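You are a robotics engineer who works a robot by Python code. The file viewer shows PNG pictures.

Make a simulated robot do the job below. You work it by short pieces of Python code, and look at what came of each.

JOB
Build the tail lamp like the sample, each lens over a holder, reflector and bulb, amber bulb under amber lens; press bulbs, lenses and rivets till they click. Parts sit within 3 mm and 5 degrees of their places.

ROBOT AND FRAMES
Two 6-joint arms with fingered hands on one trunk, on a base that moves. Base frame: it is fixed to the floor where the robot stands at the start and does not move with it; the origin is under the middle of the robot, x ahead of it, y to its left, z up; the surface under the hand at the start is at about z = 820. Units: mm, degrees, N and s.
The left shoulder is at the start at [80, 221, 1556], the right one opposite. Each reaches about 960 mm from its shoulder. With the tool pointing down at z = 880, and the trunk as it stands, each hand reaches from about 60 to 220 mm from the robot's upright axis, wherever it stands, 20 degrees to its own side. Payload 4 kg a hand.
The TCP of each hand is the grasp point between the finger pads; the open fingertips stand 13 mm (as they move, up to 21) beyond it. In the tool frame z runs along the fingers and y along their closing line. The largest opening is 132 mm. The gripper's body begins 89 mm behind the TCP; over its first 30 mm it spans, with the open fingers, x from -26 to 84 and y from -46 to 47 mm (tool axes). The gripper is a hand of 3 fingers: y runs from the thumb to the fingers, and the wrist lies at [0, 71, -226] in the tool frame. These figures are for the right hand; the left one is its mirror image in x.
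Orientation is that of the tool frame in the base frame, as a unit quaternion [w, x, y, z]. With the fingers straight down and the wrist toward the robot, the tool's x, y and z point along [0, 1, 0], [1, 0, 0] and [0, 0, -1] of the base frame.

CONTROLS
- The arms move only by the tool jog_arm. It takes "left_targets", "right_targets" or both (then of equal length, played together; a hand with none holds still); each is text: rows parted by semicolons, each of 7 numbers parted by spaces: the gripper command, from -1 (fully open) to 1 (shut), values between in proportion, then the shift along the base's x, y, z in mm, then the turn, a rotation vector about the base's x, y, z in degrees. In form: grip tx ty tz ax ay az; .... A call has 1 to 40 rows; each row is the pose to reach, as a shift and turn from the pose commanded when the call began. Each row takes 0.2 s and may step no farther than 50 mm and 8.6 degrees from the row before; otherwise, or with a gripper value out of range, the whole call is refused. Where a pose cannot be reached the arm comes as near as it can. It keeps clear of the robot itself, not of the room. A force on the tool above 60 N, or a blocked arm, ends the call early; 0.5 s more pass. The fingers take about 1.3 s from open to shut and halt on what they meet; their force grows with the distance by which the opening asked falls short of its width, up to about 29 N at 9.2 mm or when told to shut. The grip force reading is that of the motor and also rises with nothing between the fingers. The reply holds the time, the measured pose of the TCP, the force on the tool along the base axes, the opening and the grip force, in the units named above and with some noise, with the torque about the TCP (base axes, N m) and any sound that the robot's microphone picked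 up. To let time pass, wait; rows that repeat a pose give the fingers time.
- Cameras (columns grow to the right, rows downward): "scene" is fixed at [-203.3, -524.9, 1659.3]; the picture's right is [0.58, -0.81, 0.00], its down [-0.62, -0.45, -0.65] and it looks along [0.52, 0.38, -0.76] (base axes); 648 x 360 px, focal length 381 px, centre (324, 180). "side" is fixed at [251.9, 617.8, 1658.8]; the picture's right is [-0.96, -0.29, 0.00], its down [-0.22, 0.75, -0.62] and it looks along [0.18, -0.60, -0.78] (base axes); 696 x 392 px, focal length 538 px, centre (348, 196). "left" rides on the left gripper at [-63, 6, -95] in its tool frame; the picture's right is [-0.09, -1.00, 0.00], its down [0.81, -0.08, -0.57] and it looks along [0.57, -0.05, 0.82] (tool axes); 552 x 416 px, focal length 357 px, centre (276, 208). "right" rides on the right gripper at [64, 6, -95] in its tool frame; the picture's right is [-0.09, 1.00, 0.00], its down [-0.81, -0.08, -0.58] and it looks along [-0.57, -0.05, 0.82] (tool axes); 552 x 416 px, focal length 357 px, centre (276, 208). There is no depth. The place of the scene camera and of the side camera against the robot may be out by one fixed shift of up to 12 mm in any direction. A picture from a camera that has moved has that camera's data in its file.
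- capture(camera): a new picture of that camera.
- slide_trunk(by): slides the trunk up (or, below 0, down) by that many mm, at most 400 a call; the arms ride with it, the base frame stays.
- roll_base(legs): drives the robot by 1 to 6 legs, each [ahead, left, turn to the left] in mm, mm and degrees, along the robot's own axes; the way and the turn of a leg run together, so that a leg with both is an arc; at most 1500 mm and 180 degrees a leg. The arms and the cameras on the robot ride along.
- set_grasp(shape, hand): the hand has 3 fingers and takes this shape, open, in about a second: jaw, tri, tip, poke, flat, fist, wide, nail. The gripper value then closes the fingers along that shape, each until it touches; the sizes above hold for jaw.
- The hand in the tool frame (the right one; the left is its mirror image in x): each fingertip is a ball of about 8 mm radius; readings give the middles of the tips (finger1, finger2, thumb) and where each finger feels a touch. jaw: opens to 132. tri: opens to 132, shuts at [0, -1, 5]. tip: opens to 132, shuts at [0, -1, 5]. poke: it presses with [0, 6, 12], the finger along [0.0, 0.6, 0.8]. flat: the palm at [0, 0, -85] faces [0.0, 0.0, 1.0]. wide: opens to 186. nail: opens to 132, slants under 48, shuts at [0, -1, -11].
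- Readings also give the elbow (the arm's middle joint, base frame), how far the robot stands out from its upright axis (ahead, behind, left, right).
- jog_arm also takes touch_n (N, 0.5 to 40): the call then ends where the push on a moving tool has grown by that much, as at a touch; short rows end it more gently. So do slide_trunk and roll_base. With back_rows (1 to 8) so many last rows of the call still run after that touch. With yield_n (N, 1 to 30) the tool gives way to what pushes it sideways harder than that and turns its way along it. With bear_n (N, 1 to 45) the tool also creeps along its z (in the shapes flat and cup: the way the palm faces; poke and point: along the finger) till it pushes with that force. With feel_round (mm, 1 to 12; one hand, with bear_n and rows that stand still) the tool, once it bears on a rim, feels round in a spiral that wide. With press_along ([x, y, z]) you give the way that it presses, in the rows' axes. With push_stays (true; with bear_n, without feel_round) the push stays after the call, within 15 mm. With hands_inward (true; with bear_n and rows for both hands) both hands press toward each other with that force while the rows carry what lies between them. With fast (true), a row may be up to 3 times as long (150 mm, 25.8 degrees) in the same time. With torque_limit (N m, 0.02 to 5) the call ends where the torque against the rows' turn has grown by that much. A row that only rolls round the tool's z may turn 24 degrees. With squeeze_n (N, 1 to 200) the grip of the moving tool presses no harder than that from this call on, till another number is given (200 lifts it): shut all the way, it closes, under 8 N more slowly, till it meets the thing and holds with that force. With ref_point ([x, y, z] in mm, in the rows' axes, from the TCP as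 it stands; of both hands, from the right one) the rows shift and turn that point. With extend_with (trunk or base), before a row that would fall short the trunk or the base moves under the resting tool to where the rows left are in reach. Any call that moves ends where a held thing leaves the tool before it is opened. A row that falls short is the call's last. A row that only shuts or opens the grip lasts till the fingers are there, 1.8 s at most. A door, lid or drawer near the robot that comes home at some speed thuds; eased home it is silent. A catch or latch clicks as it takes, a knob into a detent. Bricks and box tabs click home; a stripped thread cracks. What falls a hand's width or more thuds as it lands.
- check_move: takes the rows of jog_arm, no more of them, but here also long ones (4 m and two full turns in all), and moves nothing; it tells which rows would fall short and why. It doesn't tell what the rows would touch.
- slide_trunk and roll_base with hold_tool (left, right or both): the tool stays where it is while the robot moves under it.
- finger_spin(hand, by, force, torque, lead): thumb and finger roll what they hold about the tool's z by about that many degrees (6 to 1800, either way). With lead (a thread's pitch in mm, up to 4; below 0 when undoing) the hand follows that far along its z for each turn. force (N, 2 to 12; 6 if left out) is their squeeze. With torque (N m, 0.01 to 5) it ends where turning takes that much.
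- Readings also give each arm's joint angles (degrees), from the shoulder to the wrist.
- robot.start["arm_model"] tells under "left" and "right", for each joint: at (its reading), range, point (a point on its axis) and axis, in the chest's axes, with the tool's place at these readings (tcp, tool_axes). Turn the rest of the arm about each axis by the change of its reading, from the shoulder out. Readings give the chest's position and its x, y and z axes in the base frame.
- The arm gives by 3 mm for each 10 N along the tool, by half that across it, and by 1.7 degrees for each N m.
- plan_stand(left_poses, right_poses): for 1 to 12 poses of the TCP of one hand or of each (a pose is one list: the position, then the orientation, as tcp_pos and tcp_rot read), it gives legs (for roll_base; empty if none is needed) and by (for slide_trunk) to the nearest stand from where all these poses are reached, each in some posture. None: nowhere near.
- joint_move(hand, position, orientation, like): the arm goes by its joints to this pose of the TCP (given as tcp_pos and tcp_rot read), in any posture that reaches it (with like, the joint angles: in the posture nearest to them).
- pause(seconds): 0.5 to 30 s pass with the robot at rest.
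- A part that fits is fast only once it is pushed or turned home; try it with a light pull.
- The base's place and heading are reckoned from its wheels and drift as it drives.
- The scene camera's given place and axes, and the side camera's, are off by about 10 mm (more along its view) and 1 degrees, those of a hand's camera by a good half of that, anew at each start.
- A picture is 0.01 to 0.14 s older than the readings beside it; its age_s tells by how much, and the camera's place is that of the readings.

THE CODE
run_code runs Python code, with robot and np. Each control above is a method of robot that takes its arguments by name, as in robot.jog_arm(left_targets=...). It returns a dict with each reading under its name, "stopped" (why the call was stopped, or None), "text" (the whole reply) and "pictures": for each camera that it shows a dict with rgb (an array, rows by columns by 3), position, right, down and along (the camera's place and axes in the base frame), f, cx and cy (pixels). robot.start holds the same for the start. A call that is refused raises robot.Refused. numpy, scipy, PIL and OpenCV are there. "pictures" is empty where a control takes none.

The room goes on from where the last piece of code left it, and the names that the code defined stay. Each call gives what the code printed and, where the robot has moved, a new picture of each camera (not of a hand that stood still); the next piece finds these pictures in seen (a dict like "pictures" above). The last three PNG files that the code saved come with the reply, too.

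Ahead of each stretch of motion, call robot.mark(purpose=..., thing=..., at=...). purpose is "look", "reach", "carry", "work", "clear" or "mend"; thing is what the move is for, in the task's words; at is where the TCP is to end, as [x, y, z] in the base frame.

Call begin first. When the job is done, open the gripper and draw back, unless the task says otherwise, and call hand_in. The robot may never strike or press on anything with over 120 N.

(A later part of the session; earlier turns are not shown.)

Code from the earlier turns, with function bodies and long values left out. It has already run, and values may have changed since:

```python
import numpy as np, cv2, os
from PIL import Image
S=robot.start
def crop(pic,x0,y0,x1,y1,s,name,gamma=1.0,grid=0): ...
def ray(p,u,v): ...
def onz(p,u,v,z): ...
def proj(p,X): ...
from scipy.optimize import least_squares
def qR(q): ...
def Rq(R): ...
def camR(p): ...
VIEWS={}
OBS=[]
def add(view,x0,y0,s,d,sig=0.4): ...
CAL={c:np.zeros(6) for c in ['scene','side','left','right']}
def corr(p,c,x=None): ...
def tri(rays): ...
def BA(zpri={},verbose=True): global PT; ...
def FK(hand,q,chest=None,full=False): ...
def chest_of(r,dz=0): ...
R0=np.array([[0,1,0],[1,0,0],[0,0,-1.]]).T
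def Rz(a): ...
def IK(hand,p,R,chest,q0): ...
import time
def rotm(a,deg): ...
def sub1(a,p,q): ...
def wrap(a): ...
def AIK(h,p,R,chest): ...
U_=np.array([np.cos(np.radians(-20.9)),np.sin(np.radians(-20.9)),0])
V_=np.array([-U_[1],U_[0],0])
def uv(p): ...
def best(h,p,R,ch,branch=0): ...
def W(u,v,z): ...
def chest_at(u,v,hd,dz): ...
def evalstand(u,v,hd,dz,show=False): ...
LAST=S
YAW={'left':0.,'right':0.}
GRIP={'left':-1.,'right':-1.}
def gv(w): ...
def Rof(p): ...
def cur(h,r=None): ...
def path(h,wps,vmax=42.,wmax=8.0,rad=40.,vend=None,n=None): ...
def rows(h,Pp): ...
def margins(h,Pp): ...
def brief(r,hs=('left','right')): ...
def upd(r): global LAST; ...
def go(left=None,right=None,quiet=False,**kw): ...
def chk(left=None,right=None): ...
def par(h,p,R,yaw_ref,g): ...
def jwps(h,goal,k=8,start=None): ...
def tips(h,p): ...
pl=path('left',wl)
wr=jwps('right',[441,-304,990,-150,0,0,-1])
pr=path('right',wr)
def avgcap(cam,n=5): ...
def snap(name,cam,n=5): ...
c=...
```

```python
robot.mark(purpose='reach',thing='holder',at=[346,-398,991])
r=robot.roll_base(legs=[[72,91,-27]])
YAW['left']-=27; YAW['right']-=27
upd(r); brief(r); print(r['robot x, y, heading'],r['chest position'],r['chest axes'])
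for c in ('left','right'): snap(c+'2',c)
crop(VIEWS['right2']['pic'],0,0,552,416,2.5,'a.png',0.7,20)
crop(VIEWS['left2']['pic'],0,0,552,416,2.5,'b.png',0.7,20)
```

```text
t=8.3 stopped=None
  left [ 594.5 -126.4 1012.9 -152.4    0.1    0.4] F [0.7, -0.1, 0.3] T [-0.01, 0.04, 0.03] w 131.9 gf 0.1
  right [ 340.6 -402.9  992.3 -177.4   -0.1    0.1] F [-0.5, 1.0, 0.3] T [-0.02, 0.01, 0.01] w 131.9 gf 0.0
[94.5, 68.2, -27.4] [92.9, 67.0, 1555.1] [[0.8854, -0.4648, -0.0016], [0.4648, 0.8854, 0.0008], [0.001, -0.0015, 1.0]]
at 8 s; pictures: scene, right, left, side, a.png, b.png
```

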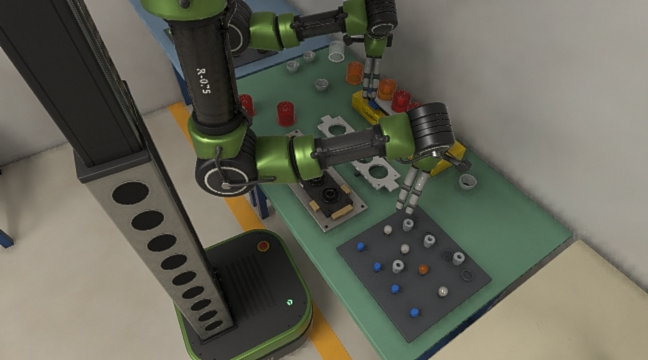

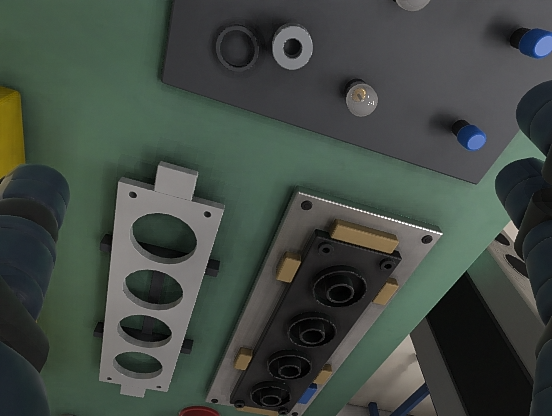

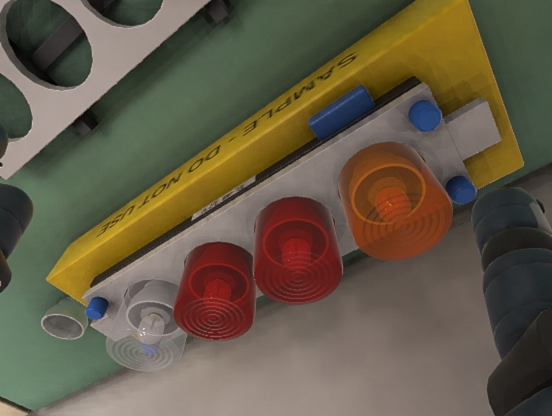

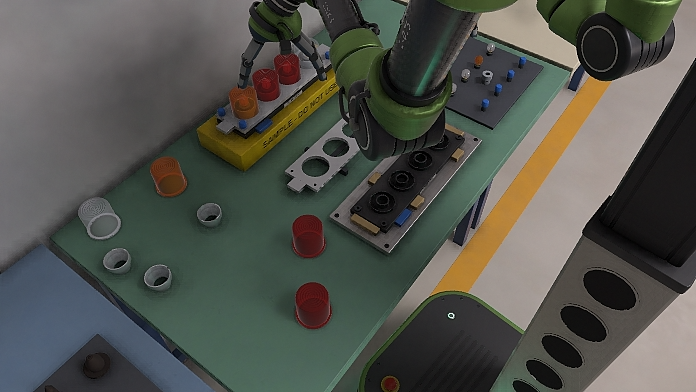

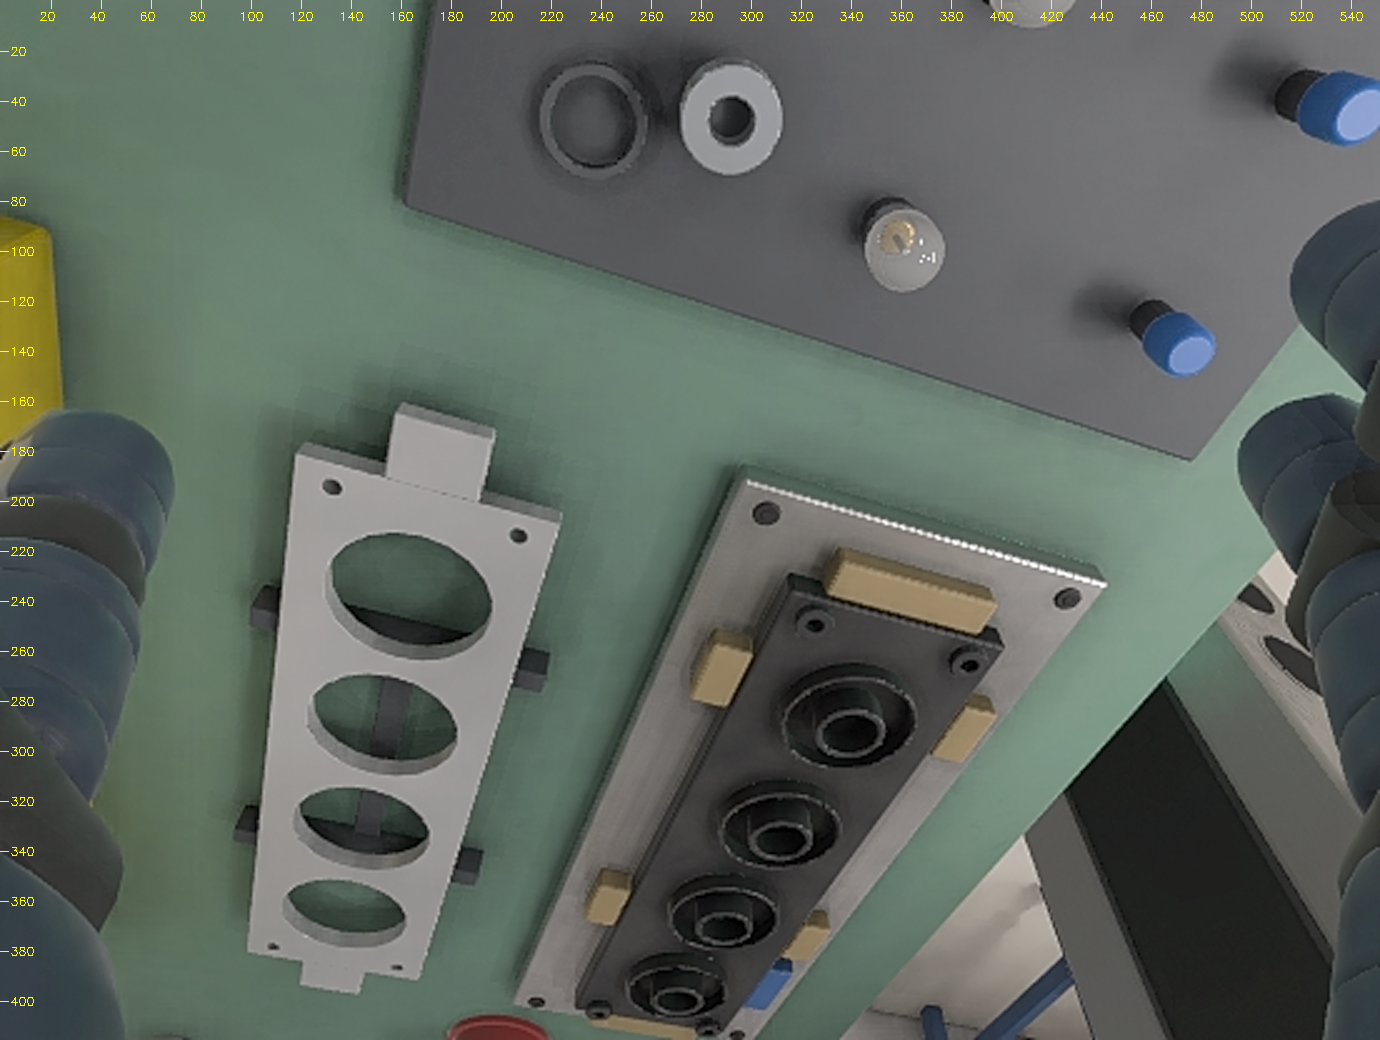

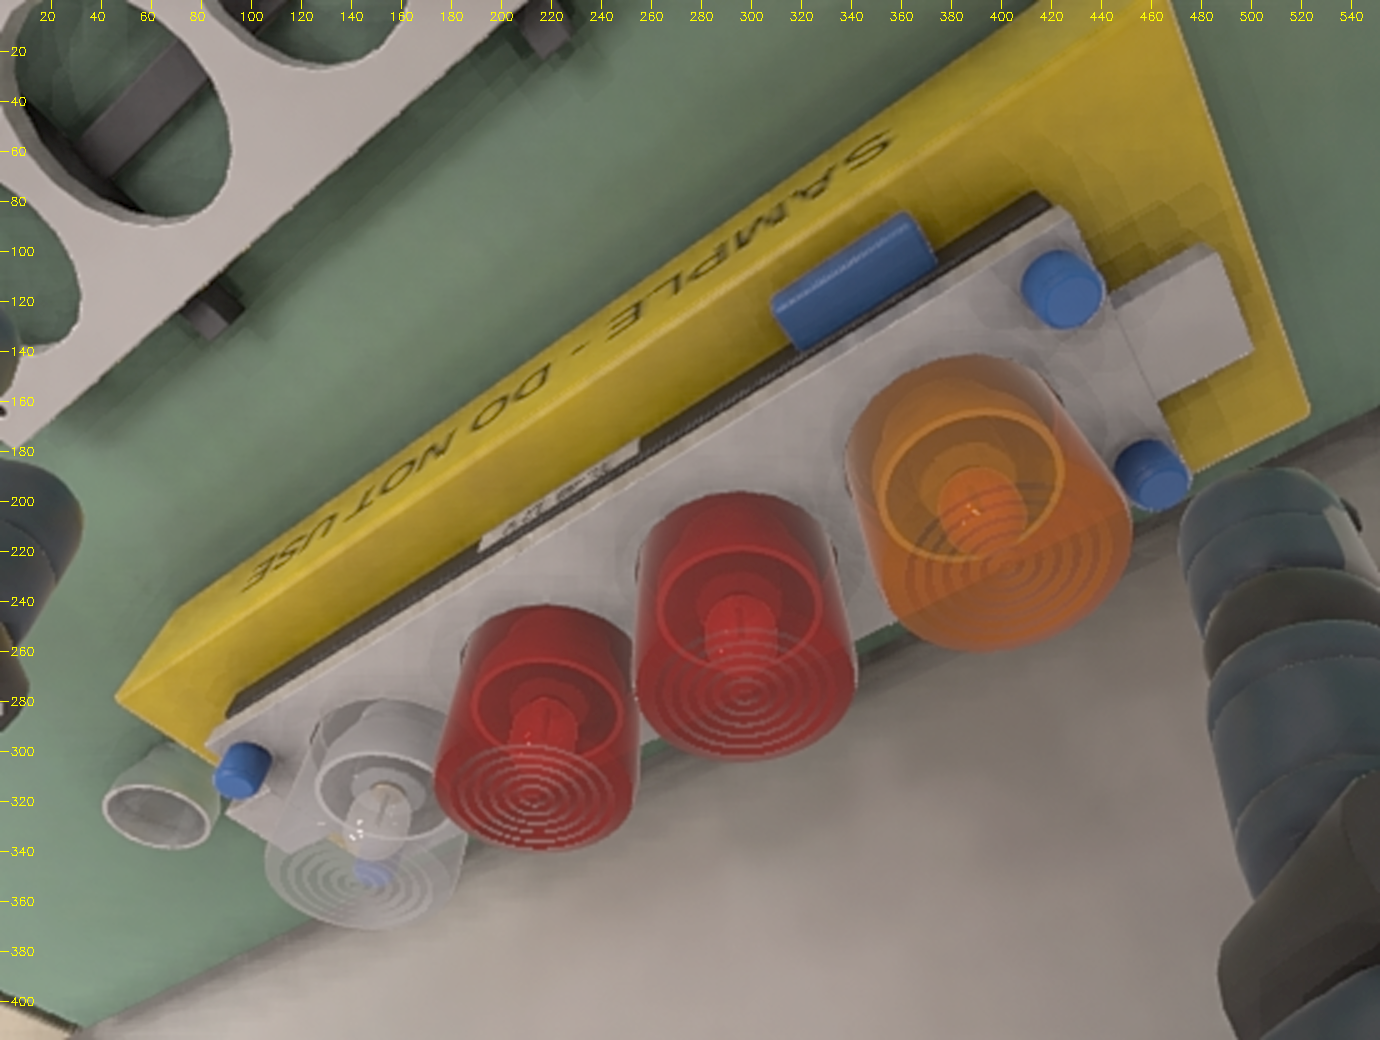

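```python
from scipy.ndimage import map_coordinates, gaussian_filter1d
VX={}
DRIFT=np.zeros(3)
def vpic(name,C=None,D=None,vx=None):
    v=VIEWS[name]; p=corr(v['pic'],v['cam'],C)
    if name in ('left0','right0','left1','right1'):
        D=DRIFT if D is None else D
        R=Rz(D[2]); p['position']=R@p['position']+[D[0],D[1],0]
        for k in ('right','down','along'): p[k]=R@p[k]
    vx=VX.get(name) if vx is None else vx
    if vx is not None: p=corr(p,None,vx)
    return p
def fitcirc(name,c,r,mode='edge',band=2.5,arc=None,chan=None,draw=None,fixr=False,it=3):
    p=vpic(name); im=p['rgb'].astype(float); c=np.array(c,float)
    g=im.mean(2) if chan is None else im@np.array(chan,float)
    th=np.radians(np.arange(0,360,4) if arc is None else np.arange(arc[0],arc[1],3))
    dirs=np.stack([np.cos(th),np.sin(th),0*th],1)
    for k in range(it):
        rr=r+np.arange(-band,band+.01,0.05)
        X=c+dirs[:,None,:]*rr[None,:,None]; q=proj(p,X)-.5
        I=map_coordinates(g,[q[...,1],q[...,0]],order=3,mode='nearest')
        if mode=='ridge': Sg=gaussian_filter1d(I,4,axis=1,mode='nearest')
        else:
            G=gaussian_filter1d(I,4,axis=1,order=1,mode='nearest')
            Sg={'edge':np.abs(G),'inbright':-G,'indark':G}[mode]
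        j=Sg.argmax(1); ok=(j>1)&(j<len(rr)-2)
        qq=q[np.arange(len(th)),j]; ok&=(qq[:,0]>1)&(qq[:,0]<g.shape[1]-2)&(qq[:,1]>1)&(qq[:,1]<g.shape[0]-2)
        E=X[np.arange(len(th)),j][ok]
        f=lambda x:np.linalg.norm(E[:,:2]-x[:2],axis=1)-(r if fixr else x[2])
        s=least_squares(f,[c[0],c[1],r],loss='cauchy',f_scale=.2)
        c[:2]=s.x[:2]; r=r if fixr else s.x[2]; band=max(1.,band*.6)
    return c,r,float(np.median(np.abs(s.fun))),proj(p,c)
def setobs(view,n,uvp,sig=0.25):
    global OBS
    OBS=[o for o in OBS if not(o[0]==view and o[1]==n)]+[(view,n,uvp[0],uvp[1],sig)]
GROUPS=[['F1','F2','F3','F4'],['S1','S2','S3','S4'],['O1','O2','O3','O4'],['H1','H2','H3','H4'],['B1','B2','B3','B4','C1','C2','T1','T2','W1','W2','W3','W4'],['M1','M2','M3','M4'],['R1','R2','R3','R4'],['b1','b2','b3','b4'],['r1','r2','r3','r4'],['Ha','Hb','Hc','Hd'],['L1','L2','La','Lc']]
ZPRI={}
def BA(verbose=True):
    global PT,DRIFT
    from collections import Counter
    cnt=Counter(o[1] for o in OBS); ing={n:g for g in GROUPS for n in g}
    names=sorted(n for n in cnt if cnt[n]>=2 or (n in ing and any(cnt[m]>=2 for m in ing[n])))
    cams=['scene','side','left','right']
    X0=[]
    for n in names:
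        oo=[o for o in OBS if o[1]==n]
        if n in PT: X0.append(PT[n])
        elif len(oo)>1: X0.append(tri([ray(vpic(o[0]),o[2],o[3]) for o in oo]))
        else: X0.append(onz(vpic(oo[0][0]),oo[0][2],oo[0][3],860))
    idx={n:i for i,n in enumerate(names)}
    vs=sorted({o[0] for o in OBS}); hv=[v for v in vs if VIEWS[v]['cam'] in('left','right')]
    ob={v:[o for o in OBS if o[0]==v and o[1] in idx] for v in vs}
    oi={v:np.array([idx[o[1]] for o in ob[v]],int) for v in vs}; ou={v:np.array([o[2:5] for o in ob[v]]).reshape(-1,3) for v in vs}
    n0=27+6*len(hv)
    gi=[[idx[n] for n in g if n in idx] for g in GROUPS]; gi=[g for g in gi if len(g)>1]
    def res(x):
        C={c:x[6*i:6*i+6] for i,c in enumerate(cams)}; D=x[24:27]; X=x[n0:].reshape(-1,3); r=[]
        for v in vs:
            vx=x[27+6*hv.index(v):33+6*hv.index(v)] if v in hv else None
            r.append(((proj(vpic(v,C[VIEWS[v]['cam']],D,vx),X[oi[v]])-ou[v][:,:2])/ou[v][:,2:3]).ravel())
        for c in cams: r.append(C[c]/([10,10,14,.7,.7,.7] if c in('scene','side') else [6,6,7,.5,.5,.5]))
        r.append(D/[5,5,1]); r.append((x[27:n0].reshape(-1,6)/[.3,.3,.3,.08,.08,.08]).ravel())
        r.append([(X[idx[n],2]-z)/s for n,(z,s) in ZPRI.items()])
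        for g in gi: r.append((X[g,2]-X[g,2].mean())/0.25)
        return np.concatenate(r)
    x0=np.concatenate([CAL[c] for c in cams]+[DRIFT]+[VX.get(v,np.zeros(6)) for v in hv]+[np.ravel(X0)])
    s=least_squares(res,x0,loss='soft_l1',f_scale=2,max_nfev=25)
    for i,c in enumerate(cams): CAL[c]=s.x[6*i:6*i+6]
    DRIFT=s.x[24:27]
    for i,v in enumerate(hv): VX[v]=s.x[27+6*i:33+6*i]
    PT={n:s.x[n0+3*i:n0+3+3*i] for n,i in idx.items()}
    cov=np.linalg.pinv(s.jac.T@s.jac); sd_=np.sqrt(np.diag(cov))
    if verbose:
        for i,c in enumerate(cams): print(c,CAL[c].round(2),'sd',sd_[6*i:6*i+6].round(2))
        print('drift',DRIFT.round(2),{v:VX[v].round(2).tolist() for v in hv[-8:]} if verbose==2 else '')
        print('; '.join('%s %.1f %.1f %.1f'%(n,*PT[n]) for n in names)); print('sd S4',sd_[n0+3*idx['S4']:][:3])
        oo=[o for v in vs for o in ob[v]]; r=s.fun[:2*len(oo)].reshape(-1,2)
        print('rms',np.sqrt((r**2).mean()).round(2),[(o[0],o[1],q.round(1).tolist()) for o,q in zip(oo,r) if np.abs(q).max()>2.2])
add('right2',0,0,2.5,dict(Ha=(731,119),F1=(766,513),F2=(1067,598),F3=(537,1002),H3=(815,625),H4=(969,665),H1=(599,1010),H2=(708,1028),S4=(850,733),S3=(781,840),S2=(724,927),S1=(677,999),B3=(332,487),B4=(518,535),B1=(273,946),B2=(397,967),M1=(404,204),M2=(1191,460),b1=(904,250)),0.5)
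add('left2',0,0,2.5,dict(R4=(157,816)),0.6)
add('scene0',330,195,7,dict(Hc=(904,431))) if not any(o[1]=='Hc' for o in OBS) else None
add('side0',40,130,4,dict(Lc=(214,314)),0.6)
t=time.time();BA(0)
for v in ('right1','right2'):
    for i in range(1,5):
        c,r_,e,q=fitcirc(v,PT['S%d'%i],11.3,'ridge',1.8); setobs(v,'S%d'%i,q); print(v,'S',i,c.round(1),round(r_,2),round(e,2))
        c,r_,e,q=fitcirc(v,PT['S%d'%i]-[0,0,6],22,'ridge',3); setobs(v,'O%d'%i,q,0.35); print(v,'O',i,c.round(1),round(r_,2),round(e,2))
print(fitcirc('right2',PT['Ha'],12,'inbright'),fitcirc('right2',PT['Ha'],5,'indark',1.5))
BA(2);print(time.time()-t)
```

```text
right1 S 1 [366.3  -7.7 861.3] 11.76 0.19
right1 O 1 [365.7  -7.8 855.3] 21.8 0.25
right1 S 2 [341.4 -71.4 861.3] 11.72 0.1
right1 O 2 [340.4 -68.5 855.3] 25.08 0.18
right1 S 3 [ 316.3 -135.2  861.3] 11.83 0.21
right1 O 3 [ 315.3 -132.9  855.3] 25.06 0.14
right1 S 4 [ 291.3 -198.9  861.3] 11.72 0.18
right1 O 4 [ 290.1 -197.2  855.3] 24.88 0.2
right2 S 1 [366.6  -6.  861.3] 11.7 0.2
right2 O 1 [368.3  -6.  855.3] 21.47 0.43
right2 S 2 [341.9 -70.1 861.3] 12.03 0.19
right2 O 2 [342.1 -70.  855.3] 22.19 0.31
right2 S 3 [ 316.5 -134.2  861.3] 11.78 0.2
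right2 O 3 [ 316.3 -135.   855.3] 21.56 0.22
right2 S 4 [ 291.4 -198.   861.3] 11.75 0.19
right2 O 4 [ 292.  -197.7  855.3] 23.0 0.24
(array([ 331.09, -410.47,  859.54]), np.float64(11.888871696537496), 0.09973966957662306, array([292.75,  48.62])) (array([ 331.03, -410.43,  859.54]), np.float64(5.534210706731812), 0.09592399332715296, array([292.85,  48.69]))
scene [ -4.85   9.02 -18.83  -0.95   0.75   0.33] sd [4.06 4.72 4.56 0.18 0.2  0.17]
side [-10.49  -5.69 -11.89   0.03   0.8    1.06] sd [3.56 4.57 4.68 0.18 0.16 0.16]
left [ 5.35  3.04  8.96 -0.02  0.54 -0.1 ] sd [0.87 3.03 4.13 0.26 0.17 0.14]
right [-1.3   8.89  8.37 -0.06 -0.09 -0.09] sd [0.95 2.99 4.15 0.12 0.15 0.12]
drift [-1.85  1.15 -0.85] {'left0': [0.05, -0.03, 0.06, 0.0, 0.02, -0.03], 'left1': [-0.01, 0.13, -0.07, -0.06, -0.0, -0.0], 'left2': [-0.02, -0.1, 0.02, 0.05, -0.01, 0.03], 'right0': [0.04, -0.0, 0.01, 0.01, 0.02, -0.0], 'right1': [0.02, 0.02, 0.09, 0.02, -0.02, 0.03], 'right2': [-0.07, 0.01, -0.09, -0.03, -0.0, -0.03]}
B1 563.6 -43.4 847.2; B2 507.3 -21.6 847.3; B3 460.1 -306.6 847.2; B4 404.1 -284.6 847.1; C1 577.8 -39.2 847.2; C2 499.7 -8.5 847.1; F1 321.6 -283.4 838.3; F2 213.3 -241.0 838.4; F3 446.2 33.9 838.4; F4 338.1 76.6 838.4; H1 409.2 16.6 853.2; H2 353.2 38.6 853.2; H3 305.7 -246.1 853.3; H4 249.9 -224.0 853.2; Ha 331.2 -411.1 859.0; Hb 319.3 -474.9 859.1; Hc 315.4 -551.7 859.1; Hd 213.7 -444.1 859.1; L1 480.3 102.5 883.4; L2 430.6 231.9 883.4; La 793.6 41.5 883.4; Lc 872.3 169.1 883.4; M1 421.9 -388.1 831.2; M2 180.2 -293.3 831.3; M3 81.3 -544.9 831.3; M4 322.0 -638.9 831.3; O1 367.2 -10.9 856.6; O2 341.9 -71.7 856.5; O3 316.5 -135.2 856.4; O4 292.0 -199.1 856.5; R1 678.3 102.7 852.7; R2 707.3 252.1 852.7; R3 794.0 240.7 852.7; R4 556.1 -480.6 852.8; S1 366.6 -8.4 861.3; S2 341.8 -71.8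 861.3; S3 316.6 -135.5 861.3; S4 291.6 -199.0 861.3; T1 561.1 -7.2 847.3; T2 533.7 3.8 847.1; b1 286.9 -376.6 855.2; b2 263.3 -436.8 855.2; b3 239.9 -496.5 855.2; b4 216.4 -555.8 855.1; r1 207.4 -345.5 853.6; r2 183.8 -405.6 853.6; r3 160.3 -465.2 853.5; r4 137.0 -524.5 853.5
sd S4 [0.99 0.96 5.1 ]
rms 0.55 [('right2', 'O2', [0.5, 2.3]), ('right2', 'O3', [-0.2, 3.8])]
15.814766645431519
at 8 s; pictures: none, as the robot has not moved
```

```python
OBS=[o for o in OBS if o[1][0]!='O']
setobs('right2','Ha',(292.8,48.65))
for i in range(1,5): PT.pop('O%d'%i,None)
BA(0)
Ha=PT['Ha'];R1=PT['R1']
pr=path('right',[[Ha[0],Ha[1],905,-130,0,0,gv(44)]])
pl=path('left',[[650,40,1012,-150,0,0,gv(90)],[R1[0],R1[1],925,-150,0,0,gv(64)]],rad=60)
chk(pl,pr)
robot.mark(purpose='reach',thing='holder',at=[Ha[0],Ha[1],905])
r=go(pl,pr); print(r['left_fingertips'],r['right_fingertips'])
for c in ('left','right'): snap(c+'3',c)
crop(VIEWS['right3']['pic'],0,0,552,416,2.5,'a.png',0.7,20)
crop(VIEWS['left3']['pic'],0,0,552,416,2.5,'b.png',0.7,20)
```

```text
left 9 20/5 21/5 23/5 25/5 29/5 35/5 41/5 45/5 46/5
right 9 37/3 35/5 32/5 29/5 26/5 23/5 20/5 19/5 18/5
every row is in reach
left fingertips at the last pose, as now bent (base frame): [[610.0, 76.0, 919.0], [622.0, 55.0, 919.0], [745.0, 140.0, 920.0]]
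right fingertips at the last pose, as now bent (base frame): [[293.0, -475.0, 899.0], [274.0, -459.0, 899.0], [379.0, -353.0, 900.0]]
t=10.7 stopped=None
  left [ 679.3  104.3  923.4 -150.     0.1    0.2] F [0.2, -0.3, 0.0] T [-0.02, 0.04, -0.01] w 63.0 gf 0.1
  right [ 330.9 -409.8  904.9 -130.2    0.1   -0. ] F [0.0, -1.0, 0.6] T [0.0, 0.02, 0.03] w 43.7 gf 0.0
   > left joints allow a turn about the tool's z of: [40.0, -80.0]
   > right joints allow a turn about the tool's z of: [80.0, -30.0]
[[-12.1, 39.7, 5.2], [11.8, 40.4, 4.8], [0.2, -40.8, 3.7]] [[11.8, 30.1, 5.0], [-12.5, 30.4, 4.0], [0.0, -31.2, 3.6]]
at 11 s; pictures: scene, right, left, side, a.png, b.png
```

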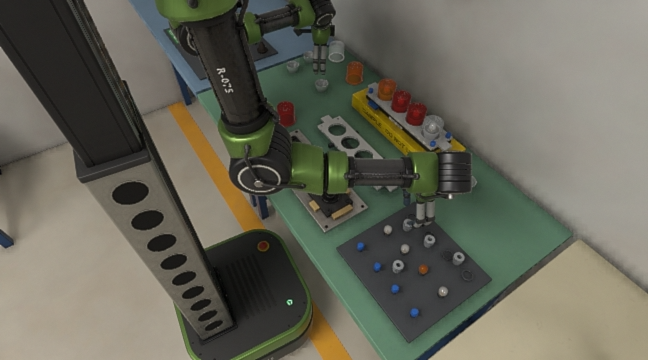

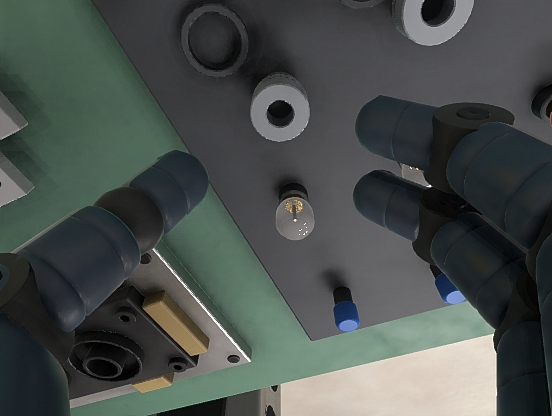

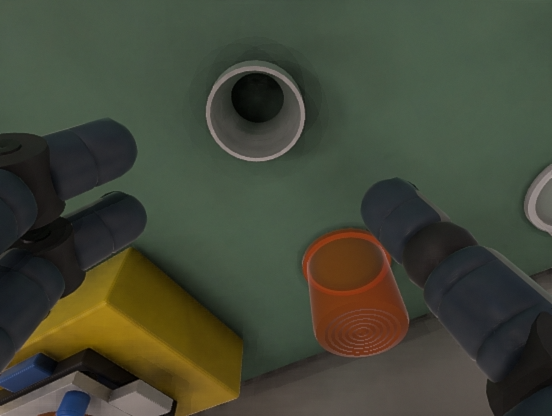

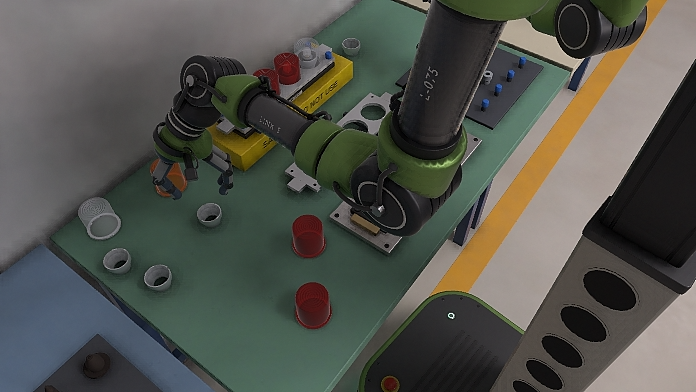

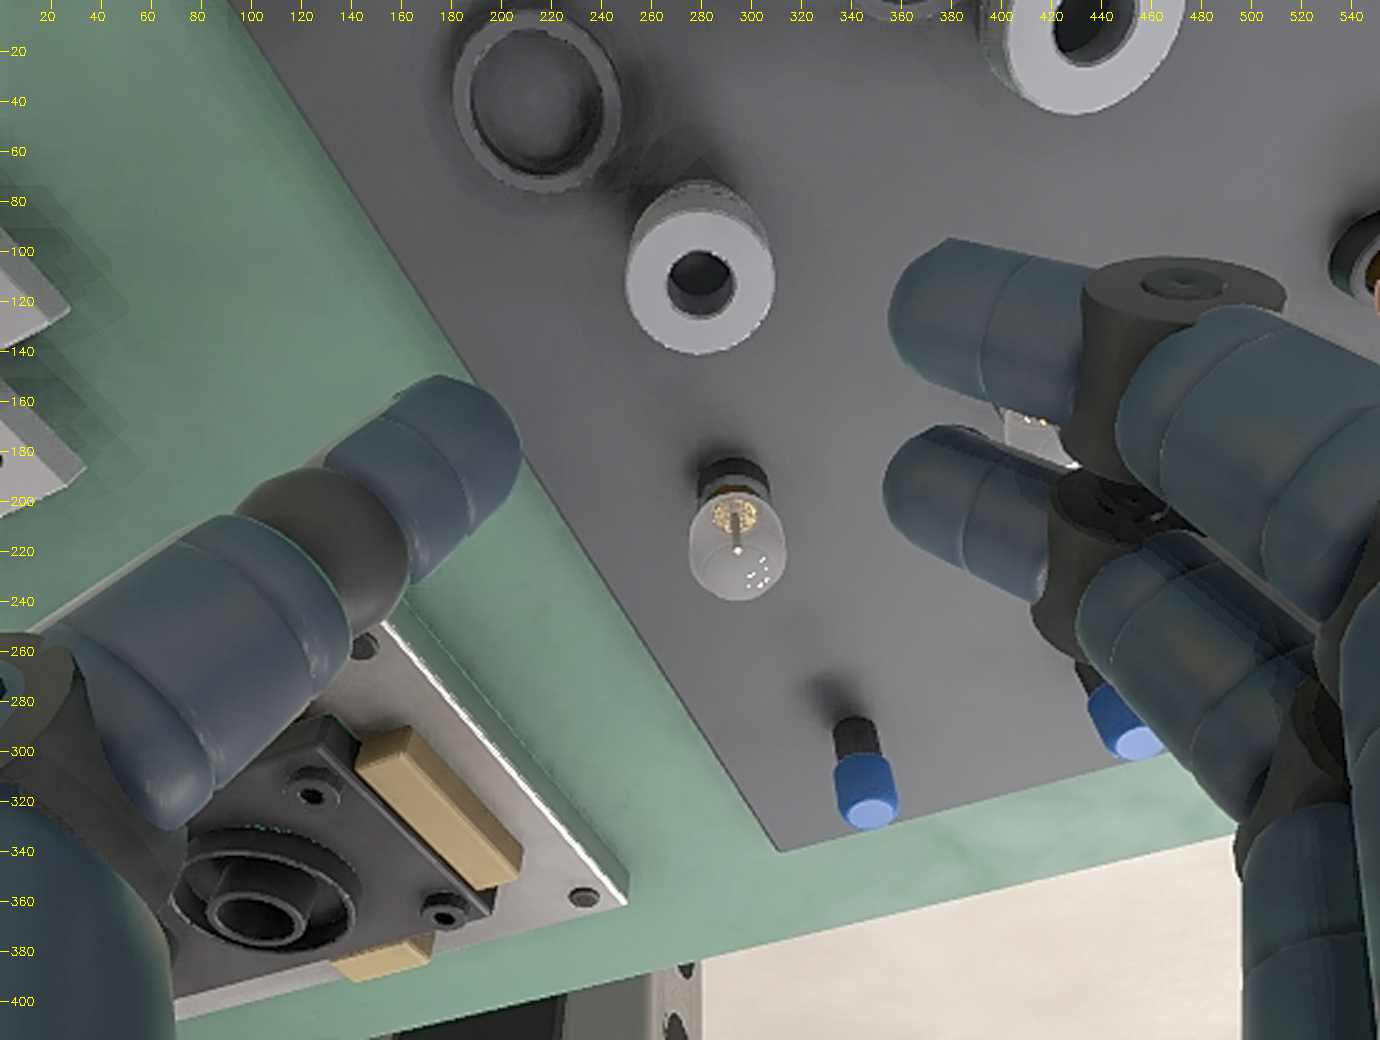

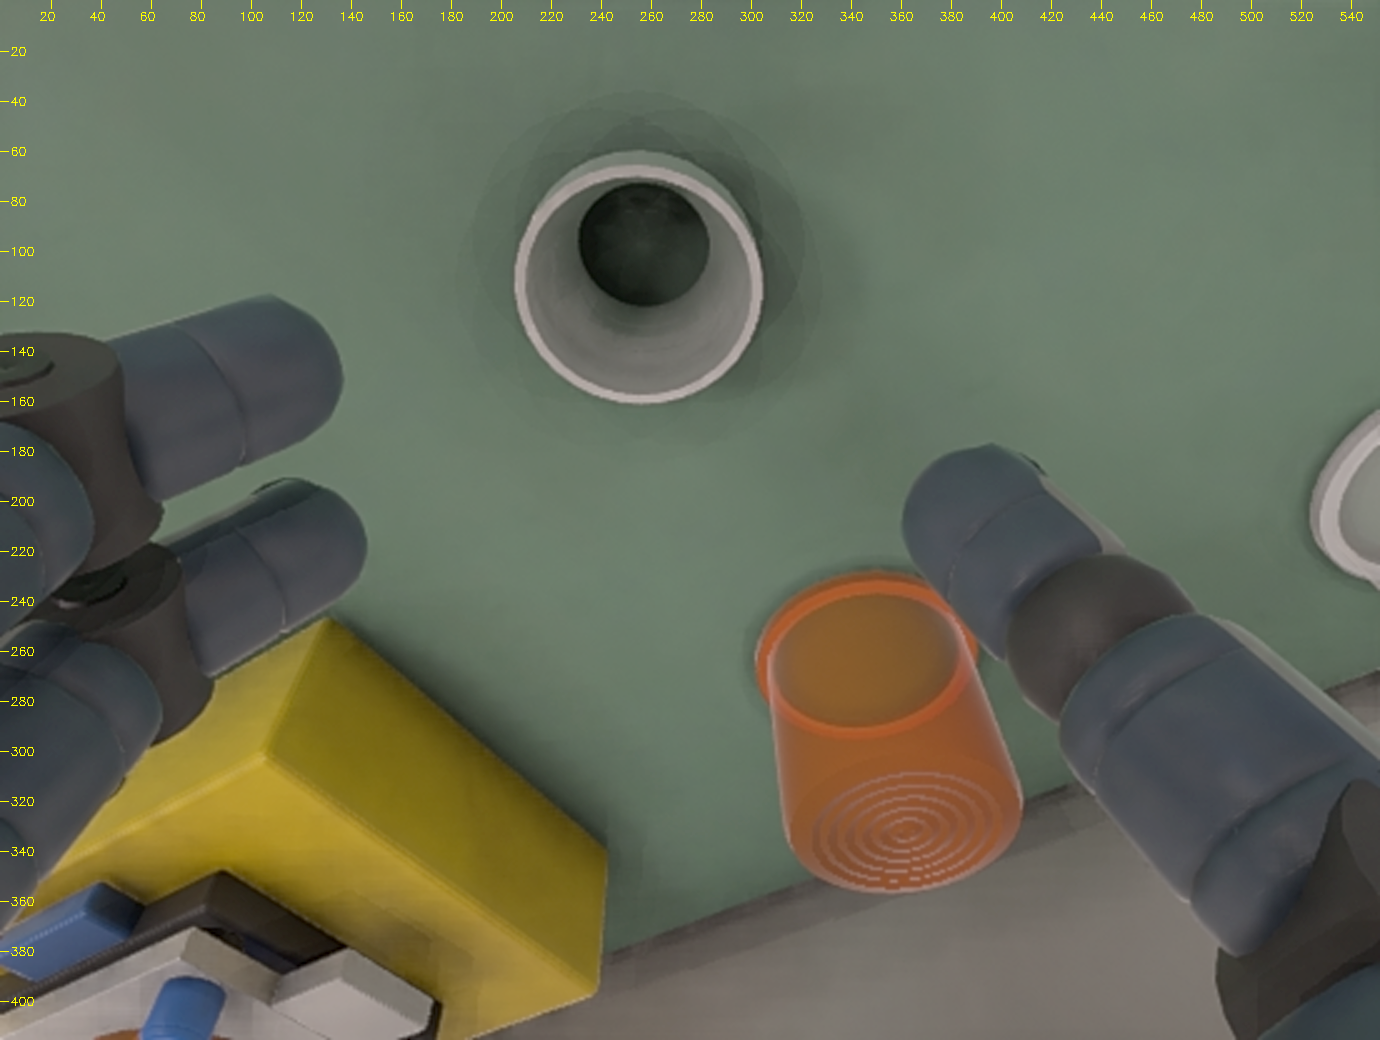

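```python
def tipedges(name,arcs,r0=8.3):
    v=VIEWS[name];h=v['cam'];st=v['st'];p=vpic(name);im=p['rgb'].astype(float)
    R=qR(st[h+'_tcp_rot']);T=np.array(st[h+'_fingertips'])@R.T+st[h+'_tcp_pos']; out=[]
    for k,(a0,a1) in arcs.items():
        c=proj(p,T[k]); d=np.linalg.norm(T[k]-p['position']); rp=p['f']*r0/d
        for a in np.radians(np.arange(a0,a1,6)):
            rr=np.arange(rp*.6,rp*1.75,.1); q=c+rr[:,None]*[np.cos(a),np.sin(a)]
            I=np.stack([map_coordinates(im[...,ch],[q[:,1]-.5,q[:,0]-.5],order=1,mode='nearest') for ch in range(3)],1)
            G=np.linalg.norm(gaussian_filter1d(I,5,axis=0,order=1),axis=1); j=G.argmax()
            out.append((k,q[j]))
    return out,T
for n,h in (('right0','right'),('left0','left')): VIEWS[n]['st']=S
TE={}
TE['right3']=tipedges('right3',{0:(130,235),1:(130,235),2:(-80,30)})
TE['right2']=tipedges('right2',{0:(140,230),1:(140,230),2:(-70,10)})
TE['left3']=tipedges('left3',{0:(-60,50),1:(-55,50),2:(150,260)})
TE['left2']=tipedges('left2',{1:(-50,40),2:(170,250)})
for h in ('right','left'):
    def f(x):
        r=[]
        for n in (h+'3',h+'2'):
            C=CAL[h].copy();C[:3]=x[:3];p=vpic(n,C,None,np.zeros(6));E,T=TE[n]
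            for k,q in E:
                o,d=ray(p,*q); r.append(np.linalg.norm(np.cross(T[k]-o,d))-x[3+(k==2)])
        return np.array(r)
    s=least_squares(f,[*CAL[h][:3],8,8],loss='cauchy',f_scale=.3)
    Rt=qR(LAST[h+'_tcp_rot']).T@camR(VIEWS[h+'3']['pic'])
    print(h,s.x,'tool-frame offs: tips',Rt@s.x[:3],'BA',Rt@CAL[h][:3],np.median(np.abs(s.fun)))
    ims=[]
    im=cv2.resize(VIEWS[h+'3']['pic']['rgb'],None,fx=2.5,fy=2.5)
    for k,q in TE[h+'3'][0]: cv2.circle(im,tuple((q*2.5).astype(int)),2,(255,255,0),-1)
    Image.fromarray(im[150:750]).save(h+'.png')
print(fitcirc('right3',PT['Ha'],12,'inbright'),fitcirc('right3',PT['Ha'],5.5,'indark',1.5))
print(fitcirc('left3',PT['R1'],19.5,'ridge',3))
```

```text
right [-1.73  6.24 12.62  8.29  9.27] tool-frame offs: tips [-12.14  -2.88   6.75] BA [-11.83  -2.56   1.84] 0.11660574477010854
left [ 0.46  0.28 16.5   5.85 12.71] tool-frame offs: tips [ 9.64 -1.39 13.33] BA [ 7.11 -6.04  5.48] 0.9322064313858505
(array([ 331.27, -410.67,  859.3 ]), np.float64(11.75684515635785), 0.10177780259195313, array([280.11, 114.56])) (array([ 331.22, -410.9 ,  859.3 ]), np.float64(5.57248781365701), 0.11122255572048356, array([280.61, 114.24]))
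(array([681.44,  98.74, 852.77]), np.float64(22.03264708894928), 0.17202081438630756, array([256.01, 118.1 ]))
at 11 s; pictures: right.png, left.png
```

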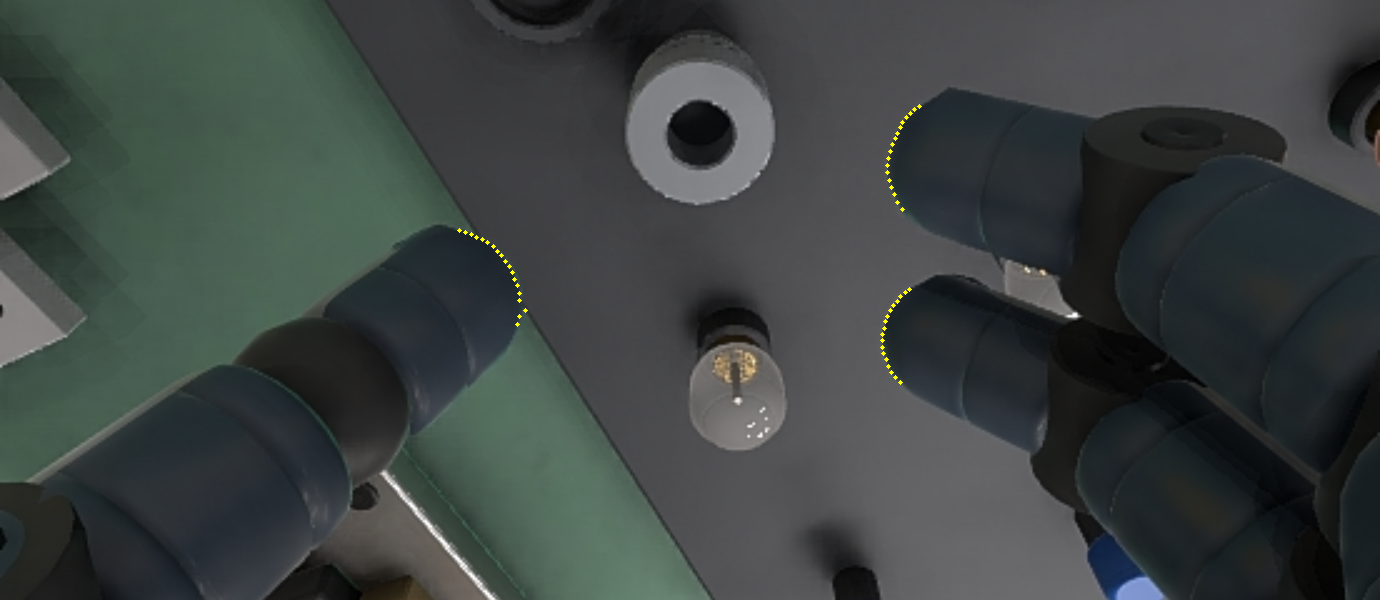

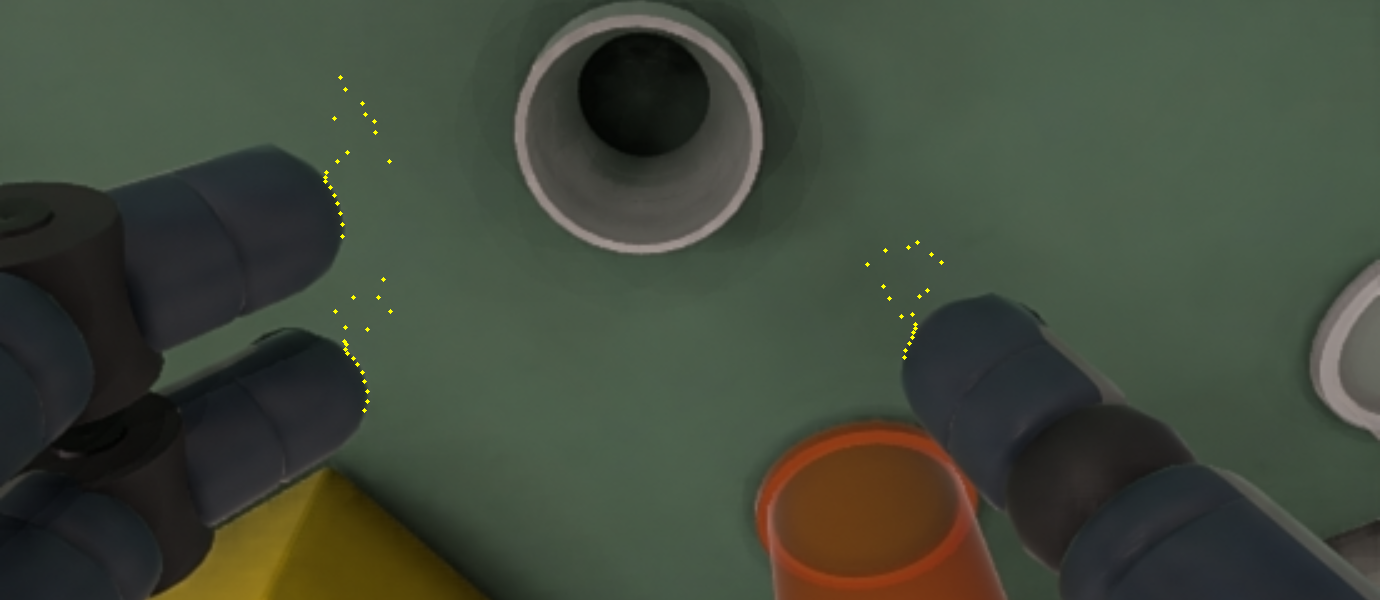

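```python
def tipedges2(name,cs):
    v=VIEWS[name];h=v['cam'];st=v['st'];im=v['pic']['rgb'].astype(float)
    R=qR(st[h+'_tcp_rot']);T=np.array(st[h+'_fingertips'])@R.T+st[h+'_tcp_pos']; out=[]
    for k,(cx,cy,rp,a0,a1) in cs.items():
        c=np.array([cx,cy])/2.5;rp=rp/2.5
        for a in np.radians(np.arange(a0,a1,6)):
            rr=np.arange(rp*.7,rp*1.3,.1); q=c+rr[:,None]*[np.cos(a),np.sin(a)]
            I=np.stack([map_coordinates(im[...,ch],[q[:,1]-.5,q[:,0]-.5],order=1,mode='nearest') for ch in range(3)],1)
            G=np.linalg.norm(gaussian_filter1d(I,5,axis=0,order=1),axis=1); j=G.argmax()
            out.append((k,q[j]))
    return out,T
TE['left3']=tipedges2('left3',{0:(265,375,78,-60,50),1:(298,545,69,-50,50),2:(976,522,73,150,255)})
TE['left2']=tipedges2('left2',{1:(5,528,78,-50,35),2:(1262,548,82,170,250)})
def tipres(h,C,r1,r2):
    r=[]
    for n in (h+'3',h+'2'):
        p=vpic(n,C,None,np.zeros(6));E,T=TE[n]
        for k,q in E:
            o,d=ray(p,*q); r.append(np.linalg.norm(np.cross(T[k]-o,d))-(r2 if k==2 else r1))
    return np.array(r)
for h in ('right','left'):
    s=least_squares(lambda x:tipres(h,np.r_[x[:3],CAL[h][3:]],x[3],x[4]),[*CAL[h][:3],8,8],loss='cauchy',f_scale=.3)
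    Rt=qR(LAST[h+'_tcp_rot']).T@camR(VIEWS[h+'3']['pic'])
    print(h,s.x,'tool-frame offs: tips',Rt@s.x[:3],'BA',Rt@CAL[h][:3],np.median(np.abs(s.fun)))
c=onz(vpic('left3'),639/2.5,284/2.5,852.7); print(c)
print(fitcirc('left3',c,21,'ridge',3))
for n,g,r_ in (('left0',(291,670),20),('left1',(1213/3*2.5,(40+449/3)*2.5),20)):
    c=onz(vpic(n),g[0]/2.5,g[1]/2.5,852.7); print(n,fitcirc(n,c,r_,'ridge',3))
c=onz(vpic('right0'),707/2.5,510/2.5,852.7); print(fitcirc('right0',c,20,'ridge',3))
for n in ('left0','left1','left2','left3'):
    v=VIEWS[n];st=v['st'];R=qR(st['left_tcp_rot']); print(n,R.T@(v['pic']['position']-st['left_tcp_pos']),R.T@v['pic']['along'])
```

```text
right [-1.73  6.24 12.62  8.29  9.27] tool-frame offs: tips [-12.14  -2.88   6.75] BA [-11.83  -2.56   1.84] 0.11660574477010854
left [ 3.8  -2.57 13.77  7.23  9.16] tool-frame offs: tips [ 5.44 -4.35 12.72] BA [ 7.11 -6.04  5.48] 0.20847593511531848
[680.09 100.41 852.7 ]
(array([681.44,  98.7 , 852.7 ]), np.float64(22.041048176024916), 0.16700284544379684, array([255.97, 118.11]))
left0 (array([679.5 , 103.66, 852.7 ]), np.float64(21.636360336264655), 0.07949220243608224, array([115.16, 269.04]))
left1 (array([678.95, 102.51, 852.7 ]), np.float64(21.597269126757972), 0.08034882705253743, array([404.24, 190.36]))
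(array([ 556.26, -481.95,  852.7 ]), np.float64(21.768425423408345), 0.1501683603207109, array([283.36, 205.76]))
left0 [-63.27   6.67 -94.6 ] [ 0.57 -0.05  0.82]
left1 [-62.68   4.91 -93.19] [ 0.57 -0.05  0.82]
left2 [-63.71   4.54 -93.82] [ 0.57 -0.05  0.82]
left3 [-63.22   5.11 -95.67] [ 0.57 -0.06  0.82]
at 11 s; pictures: none, as the robot has not moved
```

```python
print(LAST['pictures'].keys())
for h in ('left','right'):
    print(h,VIEWS[h+'3']['pic']['position'],seen[h]['position'] if h in seen else None, LAST['pictures'].get(h,{}).get('position'))
for n in ('right0','right1','right2','right3'):
    v=VIEWS[n];st=v['st'];R=qR(st['right_tcp_rot']); print(n,R.T@(v['pic']['position']-st['right_tcp_pos']),(R.T@v['pic']['along']*1000))
print(robot.capture(camera='right')['taken'])
setobs('left3','R1',(255.97,118.11));setobs('left0','R1',(115.16,269.04));setobs('left1','R1',(404.24,190.36));setobs('right0','R4',(283.36,205.76))
setobs('right3','Ha',(280.3,114.4))
add('left3',0,0,2.5,dict(La=(905,833)),0.5)
add('right3',0,0,2.5,dict(F2=(584,897),H3=(312,795),H4=(445,917),M2=(779,851),b1=(738,547)),0.5)
add('right3',0,0,2.5,dict(r1t=(872,813)),0.5);add('right2',0,0,2.5,dict(r1t=(1190,354)),0.5)
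c,r_,e,q=fitcirc('right3',PT['S4'],11.75,'ridge',1.8);print(c,r_,e);setobs('right3','S4',q)
c,r_,e,q=fitcirc('right3',PT['Hb'],11.8,'inbright');print(c,r_,e);setobs('right3','Hb',q,.5)
ZPRI={'S4':(856.2,0.5)}
BA(2)
for h in ('left','right'): print(h,qR(LAST[h+'_tcp_rot']).T@camR(VIEWS[h+'3']['pic'])@CAL[h][:3])
```

```text
dict_keys([])
left [ 643.6  156.3 1019.3] [ 643.6  156.3 1019.3] None
right [ 375.7 -456.4  999.5] [ 375.7 -456.4  999.5] None
right0 [ 65.47   5.83 -95.63] [-574.11  -51.79  817.13]
right1 [ 63.66   5.25 -95.56] [-571.13  -55.35  819.01]
right2 [ 63.69   6.82 -94.5 ] [-571.55  -53.44  818.83]
right3 [ 64.24   6.45 -94.66] [-571.86  -53.5   818.6 ]

[ 291.82 -198.94  861.36] 11.773220415973263 0.13748697403823762
[ 319.08 -474.61  859.29] 11.607987320349144 0.09290369867411474
scene [ -6.01  12.8  -12.03  -0.87   0.88   0.47] sd [3.66 3.47 2.4  0.17 0.18 0.13]
side [-12.64  -3.63  -5.18   0.05   0.84   1.28] sd [2.99 3.24 2.3  0.17 0.15 0.11]
left [ 4.29 -3.23 14.21 -0.67  0.61  0.03] sd [0.75 1.02 0.9  0.21 0.15 0.12]
right [-1.7   5.71 12.96 -0.07 -0.19  0.03] sd [0.57 0.7  0.68 0.1  0.11 0.1 ]
drift [-1.07  0.91 -0.93] {'left0': [0.07, -0.09, 0.08, 0.03, 0.04, -0.02], 'left1': [-0.01, 0.36, -0.22, -0.21, 0.02, 0.02], 'left2': [-0.05, -0.03, -0.02, 0.01, -0.03, 0.02], 'left3': [-0.01, -0.22, 0.17, 0.08, -0.01, -0.01], 'right0': [0.04, -0.07, 0.03, 0.03, 0.02, -0.0], 'right1': [0.05, 0.1, 0.05, -0.02, 0.02, 0.02], 'right2': [-0.11, 0.02, -0.08, -0.04, -0.03, -0.01], 'right3': [0.02, -0.04, 0.02, 0.02, -0.01, -0.01]}
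B1 564.9 -44.9 842.4; B2 508.9 -22.8 842.5; B3 460.8 -307.2 842.4; B4 405.0 -285.1 842.3; C1 579.0 -40.8 842.4; C2 501.3 -9.6 842.2; F1 322.8 -283.6 833.6; F2 214.8 -240.8 833.6; F3 448.1 32.8 833.6; F4 340.3 75.8 833.6; H1 411.2 15.6 848.4; H2 355.4 37.7 848.4; H3 307.2 -246.3 848.5; H4 251.3 -224.1 848.4; Ha 331.7 -410.6 854.3; Hb 319.5 -474.1 854.3; Hc 315.4 -551.1 854.3; Hd 214.4 -443.4 854.3; L1 482.4 100.4 879.6; L2 432.7 230.9 879.7; La 796.0 38.7 879.7; Lc 873.6 166.2 879.7; M1 422.4 -388.4 826.5; M2 181.6 -292.9 826.6; M3 82.1 -543.5 826.6; M4 321.8 -638.0 826.6; R1 679.7 100.1 849.1; R2 708.8 249.8 849.0; R3 795.0 238.0 849.0; R4 555.7 -481.4 849.1; S1 368.5 -9.2 856.4; S2 343.6 -72.5 856.3; S3 318.2 -136.0 856.4; S4 293.0 -199.3 856.3; T1 562.4 -8.8 842.5; T2 535.3 2.4 842.3; b1 287.8 -376.5 850.2; b2 263.9 -436.3 850.3; b3 240.4 -495.9 850.2; b4 216.8 -554.9 850.2; r1 208.5 -345.1 848.6; r1t 209.0 -345.6 855.4; r2 184.7 -404.9 848.6; r3 161.1 -464.3 848.5; r4 137.7 -523.4 848.5
sd S4 [0.56 0.71 0.5 ]
rms 0.42 []
left [ 5.11 -4.82 13.47]
right [-11.9   -2.83   7.33]
at 11 s; pictures: none, as the robot has not moved
```

```python
MS={'left':[],'right':[]}
def addms(h,st,p):
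    R=qR(st[h+'_tcp_rot']); MS[h].append((R.T@(p['position']-st[h+'_tcp_pos']),R.T@camR(p)))
for h in MS:
    for i in range(4): addms(h,VIEWS[h+str(i)]['st'],VIEWS[h+str(i)]['pic'])
NOM={'right':np.array([64,6,-95.]),'left':np.array([-63,6,-95.])}
def mount(h):
    t=(np.sum([m[0] for m in MS[h]],0)+5*NOM[h])/(len(MS[h])+5)
    U,_,Vt=np.linalg.svd(np.sum([m[1] for m in MS[h]],0)); return t,U@Vt
def tcp_of(h,p):
    t,Rm=mount(h); R=camR(p)@Rm.T; return p['position']-R@t,R
EST={h:tcp_of(h,VIEWS[h+'3']['pic']) for h in MS}
_cur0=cur
def cur(h,r=None):
    if r is not None: return _cur0(h,r)
    return par(h,*EST[h],YAW[h],GRIP[h])
def upd(r):
    global LAST
    LAST=r
    for h in MS:
        p=robot.capture(camera=h)['pictures'][h]; addms(h,r,p); EST[h]=tcp_of(h,p)
    return r
def brief(r,hs=('left','right')):
    print('t=%.1f stopped=%s'%(r['clock'],r['stopped']))
    for h in hs:
        print(' ',h,cur(h)[:6].round(2),'read',r[h+'_tcp_pos'],'F',r[h+'_ft_force'],'T',r[h+'_wrist_torque'],'w',r[h+'_width'],'gf',r[h+'_gripper_force'])
    known=('clock','left_tcp','right_tcp','left_ft_force:','right_ft_force:','left_wrist','right_wrist','left_width','right_width','left_gripper_f','right_gripper_f','left_shape','right_shape','left_fingertips','right_fingertips','left_joint','right_joint','left_elbow','right_elbow','trunk travel','robot x','stands out','chest ','left joints allow','right joints allow')
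    for l in r['text'].split('\n'):
        if l.strip() and not l.startswith(known): print('   >',l)
def tcp_for(c,yaw,off):
    o=Rz(yaw)@R0@np.array([off[0],off[1],0.]); return np.array(c[:2])-o[:2]
def withgrip(p,g,n=1):
    e=np.array(p[-1]).copy(); e[6]=g; return np.vstack([p]+[e]*n)
print(cur('right'),cur('left'))
c=fitcirc('right3',PT['Ha'],11.8,'inbright')[0]; print(c)
xy=tcp_for(c,-130,(-.35,2.1))
p=path('right',[[*xy,852.8,-130,0,0,gv(38)]],vmax=25)
robot.mark(purpose='reach',thing='holder',at=[*xy,852.8])
r=go(right=withgrip(p,1),squeeze_n=12); print(xy,r['right_fingertips'])
snap('g','right');crop(VIEWS['g']['pic'],130,60,430,290,4,'a.png',0.7,20)
```

```text
[ 330.75 -410.22  904.49 -130.26    0.08   -0.05    0.33] [ 679.88  104.8   924.37 -149.94    0.16    0.15    0.03]
[ 331.77 -410.48  854.31]
t=14.1 stopped=None
  right [ 334.09 -407.8   852.19 -129.8     0.16    0.11] read [332.9, -407.6, 852.2] F [-0.1, 0.0, 1.5] T [0.03, 0.0, 0.0] w 0.0 gf 12.3
[ 333.38 -409.1 ] [[11.9, 3.6, 3.8], [-11.6, 4.3, 3.4], [0.4, -2.9, 1.8]]
at 14 s; pictures: scene, right, side, a.png
```

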